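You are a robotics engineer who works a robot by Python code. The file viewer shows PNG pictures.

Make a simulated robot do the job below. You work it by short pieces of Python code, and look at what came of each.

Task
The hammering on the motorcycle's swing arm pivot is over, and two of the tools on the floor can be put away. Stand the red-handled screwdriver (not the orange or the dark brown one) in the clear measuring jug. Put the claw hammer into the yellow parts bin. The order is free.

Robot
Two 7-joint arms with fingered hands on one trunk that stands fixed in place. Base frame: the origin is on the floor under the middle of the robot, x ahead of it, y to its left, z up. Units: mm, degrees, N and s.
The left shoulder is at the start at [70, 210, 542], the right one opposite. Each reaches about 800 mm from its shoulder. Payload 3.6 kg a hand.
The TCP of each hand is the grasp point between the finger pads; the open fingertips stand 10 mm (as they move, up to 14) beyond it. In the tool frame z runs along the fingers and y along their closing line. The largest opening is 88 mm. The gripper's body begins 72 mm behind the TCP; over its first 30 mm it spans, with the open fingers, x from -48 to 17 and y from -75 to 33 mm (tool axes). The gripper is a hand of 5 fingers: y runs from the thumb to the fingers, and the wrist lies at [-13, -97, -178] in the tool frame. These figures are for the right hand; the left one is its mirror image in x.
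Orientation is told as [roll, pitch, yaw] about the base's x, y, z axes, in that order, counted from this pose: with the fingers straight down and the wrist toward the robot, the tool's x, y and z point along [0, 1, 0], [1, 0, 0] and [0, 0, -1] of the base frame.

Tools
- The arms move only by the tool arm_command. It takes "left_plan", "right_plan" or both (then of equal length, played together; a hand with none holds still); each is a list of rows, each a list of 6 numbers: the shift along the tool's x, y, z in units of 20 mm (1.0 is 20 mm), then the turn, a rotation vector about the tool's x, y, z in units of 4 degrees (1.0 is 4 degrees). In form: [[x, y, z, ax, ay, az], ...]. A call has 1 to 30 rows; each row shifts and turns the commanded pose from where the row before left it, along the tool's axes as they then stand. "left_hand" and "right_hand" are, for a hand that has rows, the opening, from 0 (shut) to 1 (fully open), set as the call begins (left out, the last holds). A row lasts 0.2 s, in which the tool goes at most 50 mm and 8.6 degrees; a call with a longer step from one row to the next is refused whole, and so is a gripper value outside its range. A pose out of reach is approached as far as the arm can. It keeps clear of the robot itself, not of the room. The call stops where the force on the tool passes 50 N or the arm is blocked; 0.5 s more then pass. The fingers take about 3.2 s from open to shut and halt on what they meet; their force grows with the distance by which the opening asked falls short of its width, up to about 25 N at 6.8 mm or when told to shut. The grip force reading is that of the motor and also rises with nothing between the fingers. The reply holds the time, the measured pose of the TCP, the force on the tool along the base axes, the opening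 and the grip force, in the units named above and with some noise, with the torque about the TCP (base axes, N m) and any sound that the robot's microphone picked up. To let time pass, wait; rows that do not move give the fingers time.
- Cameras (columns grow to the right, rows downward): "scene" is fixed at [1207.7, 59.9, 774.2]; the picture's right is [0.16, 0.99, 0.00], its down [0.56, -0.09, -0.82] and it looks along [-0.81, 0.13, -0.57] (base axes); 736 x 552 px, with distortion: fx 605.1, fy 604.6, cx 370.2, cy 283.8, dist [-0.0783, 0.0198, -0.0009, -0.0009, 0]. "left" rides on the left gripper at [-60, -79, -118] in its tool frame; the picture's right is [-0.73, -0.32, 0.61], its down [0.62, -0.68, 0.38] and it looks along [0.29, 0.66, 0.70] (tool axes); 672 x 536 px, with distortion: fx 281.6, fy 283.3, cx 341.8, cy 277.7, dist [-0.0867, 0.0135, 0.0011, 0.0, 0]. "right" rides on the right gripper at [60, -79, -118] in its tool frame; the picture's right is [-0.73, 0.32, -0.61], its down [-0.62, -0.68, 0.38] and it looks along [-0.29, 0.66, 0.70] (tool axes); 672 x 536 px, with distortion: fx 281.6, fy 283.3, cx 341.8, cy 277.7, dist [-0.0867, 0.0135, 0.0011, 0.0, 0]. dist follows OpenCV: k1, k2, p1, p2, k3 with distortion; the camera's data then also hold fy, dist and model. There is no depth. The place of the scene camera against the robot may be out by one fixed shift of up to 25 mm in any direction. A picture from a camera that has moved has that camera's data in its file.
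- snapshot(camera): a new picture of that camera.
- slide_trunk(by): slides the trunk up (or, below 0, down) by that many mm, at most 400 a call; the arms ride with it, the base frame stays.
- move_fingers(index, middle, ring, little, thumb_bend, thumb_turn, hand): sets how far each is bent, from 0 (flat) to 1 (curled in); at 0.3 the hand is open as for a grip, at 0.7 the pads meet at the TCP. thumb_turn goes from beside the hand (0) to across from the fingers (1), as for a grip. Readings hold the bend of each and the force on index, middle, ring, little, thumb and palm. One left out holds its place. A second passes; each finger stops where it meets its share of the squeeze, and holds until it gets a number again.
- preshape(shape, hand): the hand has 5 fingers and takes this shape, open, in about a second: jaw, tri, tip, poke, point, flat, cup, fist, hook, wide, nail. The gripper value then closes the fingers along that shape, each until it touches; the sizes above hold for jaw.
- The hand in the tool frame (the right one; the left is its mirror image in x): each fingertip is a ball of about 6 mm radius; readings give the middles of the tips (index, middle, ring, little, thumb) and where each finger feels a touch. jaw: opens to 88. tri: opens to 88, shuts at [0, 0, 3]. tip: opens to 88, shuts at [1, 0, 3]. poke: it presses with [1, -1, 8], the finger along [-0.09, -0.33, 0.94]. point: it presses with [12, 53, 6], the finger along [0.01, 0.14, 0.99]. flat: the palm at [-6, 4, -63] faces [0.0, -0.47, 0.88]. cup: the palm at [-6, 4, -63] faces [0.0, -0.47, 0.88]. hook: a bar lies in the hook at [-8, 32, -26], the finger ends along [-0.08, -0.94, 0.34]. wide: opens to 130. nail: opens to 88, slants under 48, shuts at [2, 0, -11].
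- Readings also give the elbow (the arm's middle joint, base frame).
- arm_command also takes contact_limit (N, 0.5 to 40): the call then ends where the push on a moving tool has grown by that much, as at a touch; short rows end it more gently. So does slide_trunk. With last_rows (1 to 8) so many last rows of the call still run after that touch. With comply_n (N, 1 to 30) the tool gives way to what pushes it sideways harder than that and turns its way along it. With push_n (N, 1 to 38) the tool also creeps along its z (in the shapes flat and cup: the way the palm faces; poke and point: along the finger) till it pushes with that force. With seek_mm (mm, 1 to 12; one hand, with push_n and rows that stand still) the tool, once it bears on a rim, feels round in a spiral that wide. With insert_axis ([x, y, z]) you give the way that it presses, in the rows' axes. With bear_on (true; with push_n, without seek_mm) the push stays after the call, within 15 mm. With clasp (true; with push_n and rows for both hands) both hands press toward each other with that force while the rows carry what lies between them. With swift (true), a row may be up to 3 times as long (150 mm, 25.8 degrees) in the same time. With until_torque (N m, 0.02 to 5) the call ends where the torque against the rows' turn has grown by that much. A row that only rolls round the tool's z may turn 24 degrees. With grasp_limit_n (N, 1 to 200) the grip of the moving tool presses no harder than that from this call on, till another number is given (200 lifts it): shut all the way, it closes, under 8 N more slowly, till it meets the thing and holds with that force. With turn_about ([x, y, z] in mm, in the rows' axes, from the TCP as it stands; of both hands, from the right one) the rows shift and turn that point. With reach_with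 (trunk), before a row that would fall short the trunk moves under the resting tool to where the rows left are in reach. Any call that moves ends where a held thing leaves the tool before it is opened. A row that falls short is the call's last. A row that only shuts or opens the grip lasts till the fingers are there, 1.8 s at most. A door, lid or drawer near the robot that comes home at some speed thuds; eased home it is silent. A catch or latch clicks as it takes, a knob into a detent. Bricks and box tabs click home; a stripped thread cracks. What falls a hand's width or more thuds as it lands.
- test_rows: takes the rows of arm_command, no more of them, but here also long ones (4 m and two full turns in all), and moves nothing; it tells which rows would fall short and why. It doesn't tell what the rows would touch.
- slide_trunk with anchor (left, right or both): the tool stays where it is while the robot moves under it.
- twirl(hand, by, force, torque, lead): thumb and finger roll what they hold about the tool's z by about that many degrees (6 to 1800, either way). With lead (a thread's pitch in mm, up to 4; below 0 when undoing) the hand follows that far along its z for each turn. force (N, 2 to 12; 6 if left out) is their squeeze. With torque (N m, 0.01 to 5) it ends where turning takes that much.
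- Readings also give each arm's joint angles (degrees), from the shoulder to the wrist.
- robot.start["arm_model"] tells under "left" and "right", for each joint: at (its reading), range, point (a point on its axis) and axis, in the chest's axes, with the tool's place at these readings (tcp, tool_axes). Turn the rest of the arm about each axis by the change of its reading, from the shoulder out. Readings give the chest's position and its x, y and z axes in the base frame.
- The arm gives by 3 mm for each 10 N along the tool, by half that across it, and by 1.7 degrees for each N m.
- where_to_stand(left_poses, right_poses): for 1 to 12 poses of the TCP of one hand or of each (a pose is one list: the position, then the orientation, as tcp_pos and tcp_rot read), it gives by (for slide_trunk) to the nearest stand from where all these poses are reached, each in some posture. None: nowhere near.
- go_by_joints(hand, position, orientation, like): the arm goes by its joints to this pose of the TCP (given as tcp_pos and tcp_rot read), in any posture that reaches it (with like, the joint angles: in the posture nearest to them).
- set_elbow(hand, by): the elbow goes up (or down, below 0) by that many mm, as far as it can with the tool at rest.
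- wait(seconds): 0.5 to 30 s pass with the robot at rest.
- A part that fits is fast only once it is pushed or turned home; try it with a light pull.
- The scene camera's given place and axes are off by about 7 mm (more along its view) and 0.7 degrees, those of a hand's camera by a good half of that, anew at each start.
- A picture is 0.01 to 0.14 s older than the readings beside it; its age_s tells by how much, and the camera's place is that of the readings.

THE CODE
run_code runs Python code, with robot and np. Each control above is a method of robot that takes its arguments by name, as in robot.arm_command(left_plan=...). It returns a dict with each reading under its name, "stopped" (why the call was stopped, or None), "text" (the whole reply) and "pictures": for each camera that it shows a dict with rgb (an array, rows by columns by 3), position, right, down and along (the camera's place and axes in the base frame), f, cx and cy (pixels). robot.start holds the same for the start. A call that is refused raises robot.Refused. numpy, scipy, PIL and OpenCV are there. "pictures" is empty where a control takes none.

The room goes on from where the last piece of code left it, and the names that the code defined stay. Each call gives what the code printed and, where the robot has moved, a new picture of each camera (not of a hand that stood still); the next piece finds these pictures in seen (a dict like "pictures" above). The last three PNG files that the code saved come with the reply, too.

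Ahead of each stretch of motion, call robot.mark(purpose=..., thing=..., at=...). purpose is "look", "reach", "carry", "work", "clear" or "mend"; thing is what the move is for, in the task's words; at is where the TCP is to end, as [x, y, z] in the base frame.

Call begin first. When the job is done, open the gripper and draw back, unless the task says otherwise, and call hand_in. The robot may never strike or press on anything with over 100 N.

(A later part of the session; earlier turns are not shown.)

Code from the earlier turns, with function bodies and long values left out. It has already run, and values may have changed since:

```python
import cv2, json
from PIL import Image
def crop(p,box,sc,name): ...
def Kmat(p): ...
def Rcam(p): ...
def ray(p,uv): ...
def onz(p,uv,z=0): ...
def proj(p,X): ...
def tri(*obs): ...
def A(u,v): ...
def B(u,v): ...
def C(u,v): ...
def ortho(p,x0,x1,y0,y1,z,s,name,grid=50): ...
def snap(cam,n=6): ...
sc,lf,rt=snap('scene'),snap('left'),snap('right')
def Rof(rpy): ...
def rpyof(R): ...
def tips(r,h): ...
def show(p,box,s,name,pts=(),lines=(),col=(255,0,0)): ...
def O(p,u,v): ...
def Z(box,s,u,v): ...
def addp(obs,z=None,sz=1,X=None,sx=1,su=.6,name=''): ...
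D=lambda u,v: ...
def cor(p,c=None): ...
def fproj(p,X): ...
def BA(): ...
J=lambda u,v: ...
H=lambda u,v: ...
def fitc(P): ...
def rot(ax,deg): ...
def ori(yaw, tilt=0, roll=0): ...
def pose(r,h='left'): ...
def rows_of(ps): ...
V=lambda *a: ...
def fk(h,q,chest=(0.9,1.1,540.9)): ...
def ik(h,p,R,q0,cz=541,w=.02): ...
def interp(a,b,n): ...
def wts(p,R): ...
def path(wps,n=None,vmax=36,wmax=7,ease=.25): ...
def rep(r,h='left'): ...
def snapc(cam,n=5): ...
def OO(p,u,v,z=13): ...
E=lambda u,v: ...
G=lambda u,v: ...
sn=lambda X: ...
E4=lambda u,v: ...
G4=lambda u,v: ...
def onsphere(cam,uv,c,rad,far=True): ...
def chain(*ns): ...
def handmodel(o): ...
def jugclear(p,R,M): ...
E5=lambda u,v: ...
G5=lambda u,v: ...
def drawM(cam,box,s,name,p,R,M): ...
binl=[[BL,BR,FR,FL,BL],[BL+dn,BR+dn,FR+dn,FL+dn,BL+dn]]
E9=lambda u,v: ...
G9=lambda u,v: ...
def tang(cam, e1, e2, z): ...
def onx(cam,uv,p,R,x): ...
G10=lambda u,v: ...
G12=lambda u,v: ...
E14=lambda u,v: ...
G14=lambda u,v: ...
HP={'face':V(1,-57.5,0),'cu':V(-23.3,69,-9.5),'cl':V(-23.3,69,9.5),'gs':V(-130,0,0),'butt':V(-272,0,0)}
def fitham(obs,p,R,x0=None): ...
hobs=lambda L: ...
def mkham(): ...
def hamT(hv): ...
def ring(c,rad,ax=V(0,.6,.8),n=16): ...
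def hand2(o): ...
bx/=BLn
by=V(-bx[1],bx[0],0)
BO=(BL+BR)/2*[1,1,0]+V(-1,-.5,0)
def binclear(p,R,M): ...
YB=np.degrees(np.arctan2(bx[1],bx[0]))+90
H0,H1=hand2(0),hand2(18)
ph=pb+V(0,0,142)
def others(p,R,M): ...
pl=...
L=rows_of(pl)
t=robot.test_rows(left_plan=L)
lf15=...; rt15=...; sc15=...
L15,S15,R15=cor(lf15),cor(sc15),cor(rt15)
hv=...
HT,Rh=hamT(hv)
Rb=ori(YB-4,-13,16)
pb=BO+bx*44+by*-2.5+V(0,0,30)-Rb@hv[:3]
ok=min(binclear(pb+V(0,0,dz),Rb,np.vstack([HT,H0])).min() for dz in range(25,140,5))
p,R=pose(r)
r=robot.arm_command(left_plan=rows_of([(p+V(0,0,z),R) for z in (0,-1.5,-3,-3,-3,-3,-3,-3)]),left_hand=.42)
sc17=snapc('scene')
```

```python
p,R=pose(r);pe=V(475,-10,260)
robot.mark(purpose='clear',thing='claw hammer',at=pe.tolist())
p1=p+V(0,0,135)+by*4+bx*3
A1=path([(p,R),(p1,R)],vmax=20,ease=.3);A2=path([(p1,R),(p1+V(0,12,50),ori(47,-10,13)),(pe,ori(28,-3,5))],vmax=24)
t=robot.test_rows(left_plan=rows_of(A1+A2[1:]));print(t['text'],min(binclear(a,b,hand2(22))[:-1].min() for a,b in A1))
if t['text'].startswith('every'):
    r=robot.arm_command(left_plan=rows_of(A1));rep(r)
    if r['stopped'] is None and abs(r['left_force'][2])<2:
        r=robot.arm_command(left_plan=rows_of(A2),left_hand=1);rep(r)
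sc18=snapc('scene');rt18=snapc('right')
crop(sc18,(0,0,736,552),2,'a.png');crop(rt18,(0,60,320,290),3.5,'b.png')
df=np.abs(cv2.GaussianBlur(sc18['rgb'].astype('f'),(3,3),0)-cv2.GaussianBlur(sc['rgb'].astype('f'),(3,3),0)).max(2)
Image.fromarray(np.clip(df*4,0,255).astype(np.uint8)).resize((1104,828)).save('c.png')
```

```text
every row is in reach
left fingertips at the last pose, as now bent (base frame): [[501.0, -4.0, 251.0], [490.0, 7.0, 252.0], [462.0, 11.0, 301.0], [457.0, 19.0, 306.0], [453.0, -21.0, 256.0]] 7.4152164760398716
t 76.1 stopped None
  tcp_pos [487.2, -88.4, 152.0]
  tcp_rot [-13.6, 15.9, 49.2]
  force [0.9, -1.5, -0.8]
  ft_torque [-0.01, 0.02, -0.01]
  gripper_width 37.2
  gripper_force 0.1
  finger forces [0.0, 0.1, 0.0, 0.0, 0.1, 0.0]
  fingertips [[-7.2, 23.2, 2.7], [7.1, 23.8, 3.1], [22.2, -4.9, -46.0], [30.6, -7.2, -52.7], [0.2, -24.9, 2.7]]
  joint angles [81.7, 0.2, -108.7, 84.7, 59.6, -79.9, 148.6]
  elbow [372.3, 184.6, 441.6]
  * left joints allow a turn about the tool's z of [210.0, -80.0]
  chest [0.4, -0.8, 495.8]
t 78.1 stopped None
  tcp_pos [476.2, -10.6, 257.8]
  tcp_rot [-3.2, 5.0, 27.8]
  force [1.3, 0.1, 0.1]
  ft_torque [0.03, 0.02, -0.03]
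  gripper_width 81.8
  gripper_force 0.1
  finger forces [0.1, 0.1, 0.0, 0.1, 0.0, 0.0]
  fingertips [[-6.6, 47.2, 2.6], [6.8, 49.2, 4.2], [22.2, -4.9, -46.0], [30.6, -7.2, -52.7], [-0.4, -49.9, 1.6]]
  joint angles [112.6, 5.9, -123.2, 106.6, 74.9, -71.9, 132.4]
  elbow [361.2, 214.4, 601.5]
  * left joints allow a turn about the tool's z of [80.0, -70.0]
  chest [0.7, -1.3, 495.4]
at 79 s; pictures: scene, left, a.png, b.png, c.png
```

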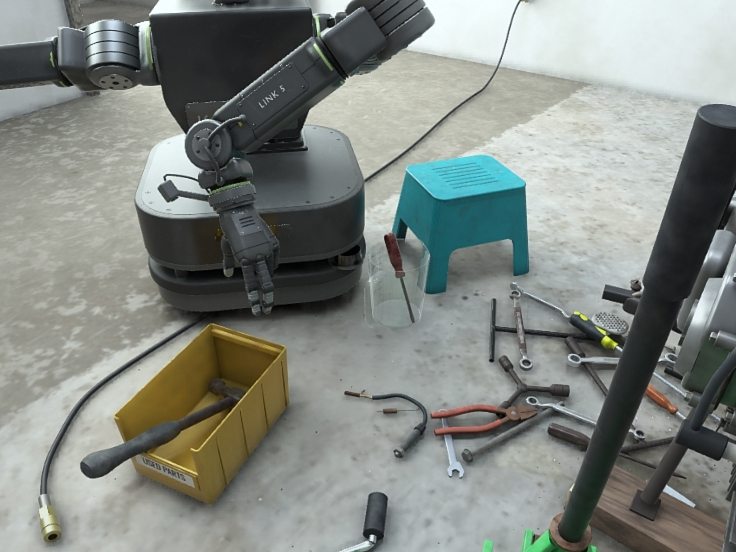

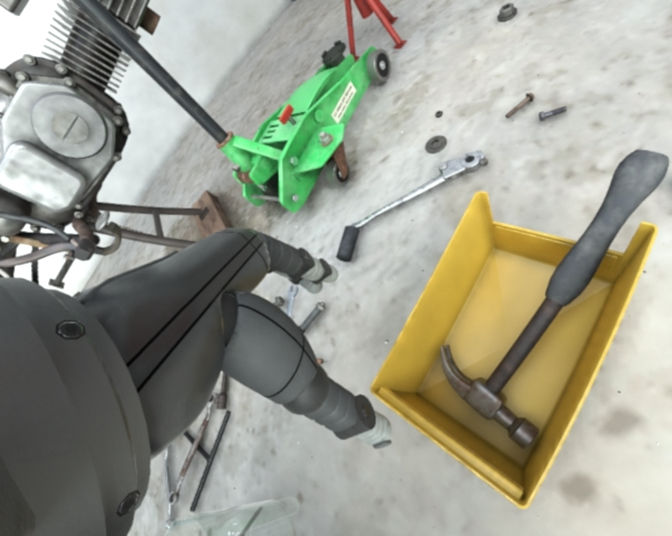

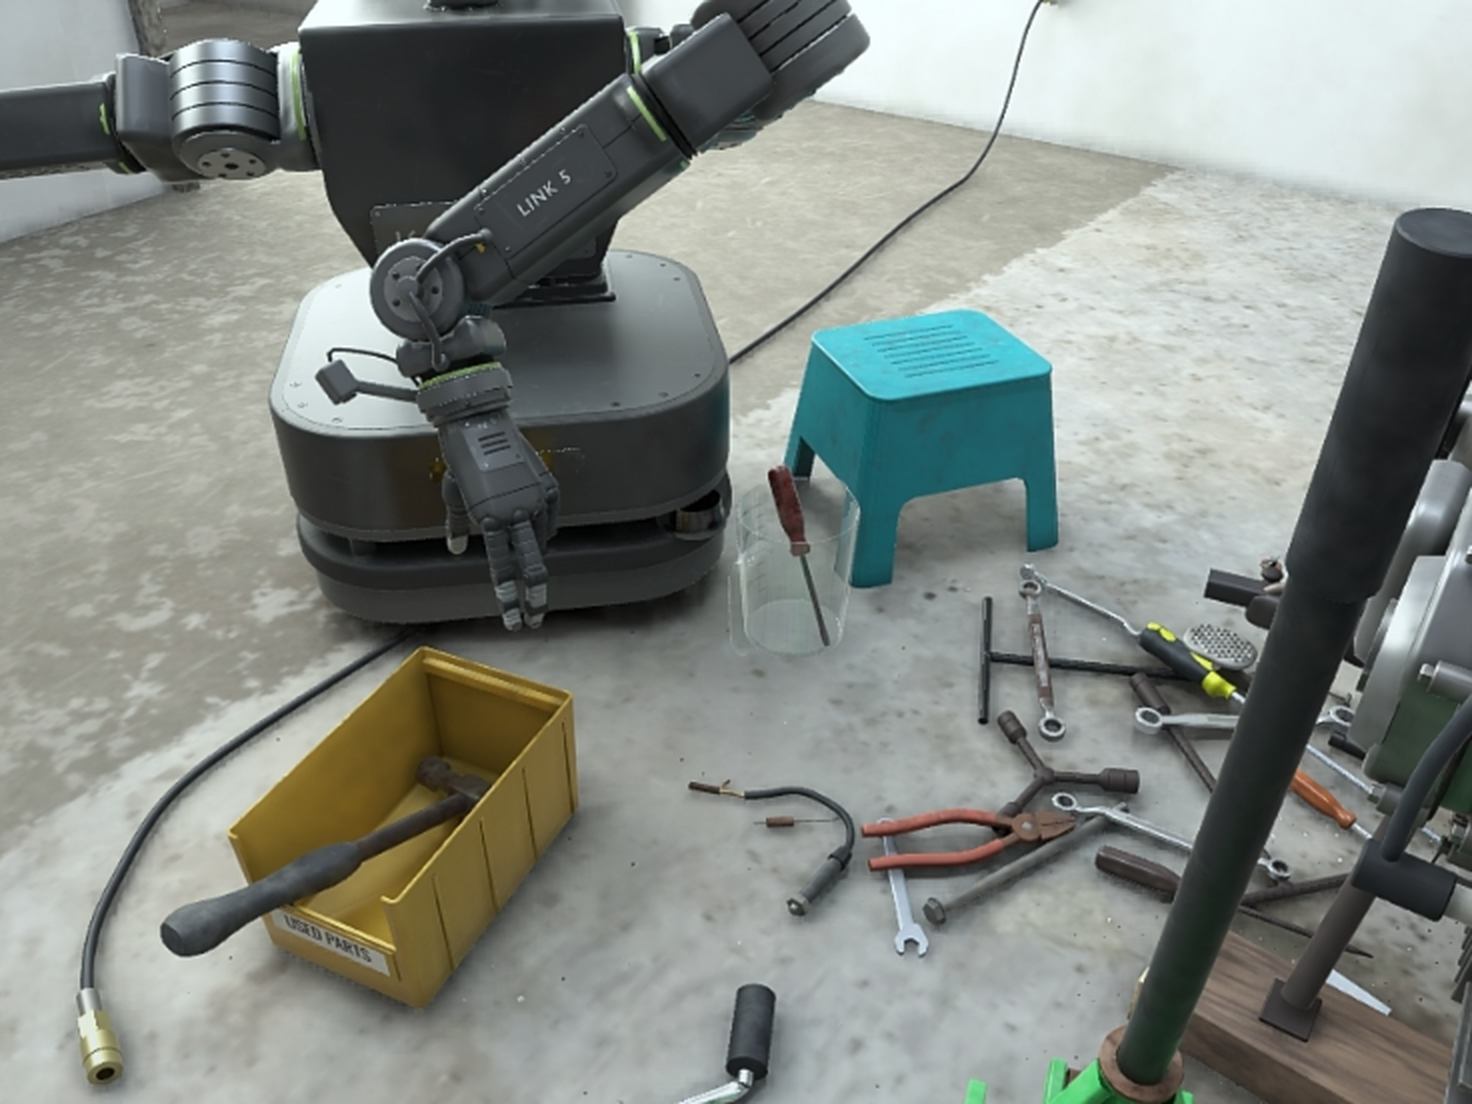

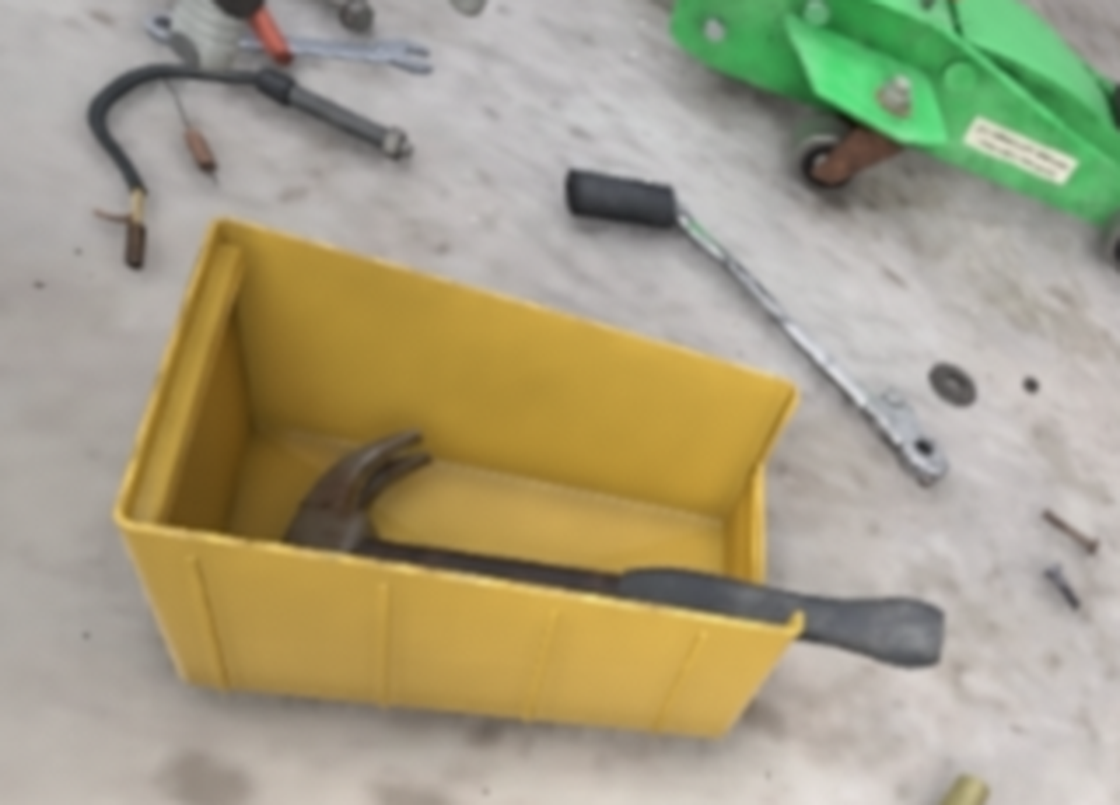

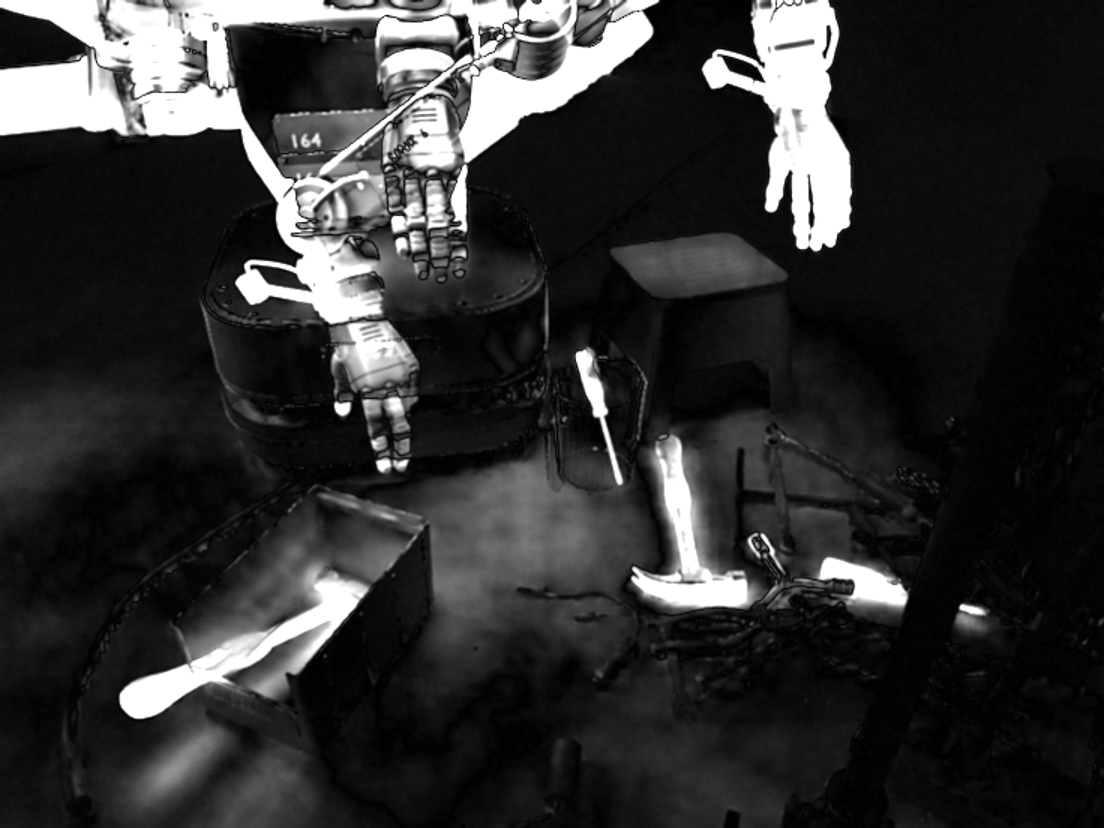

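Request:
hand_in()

```text
Handed in.
```

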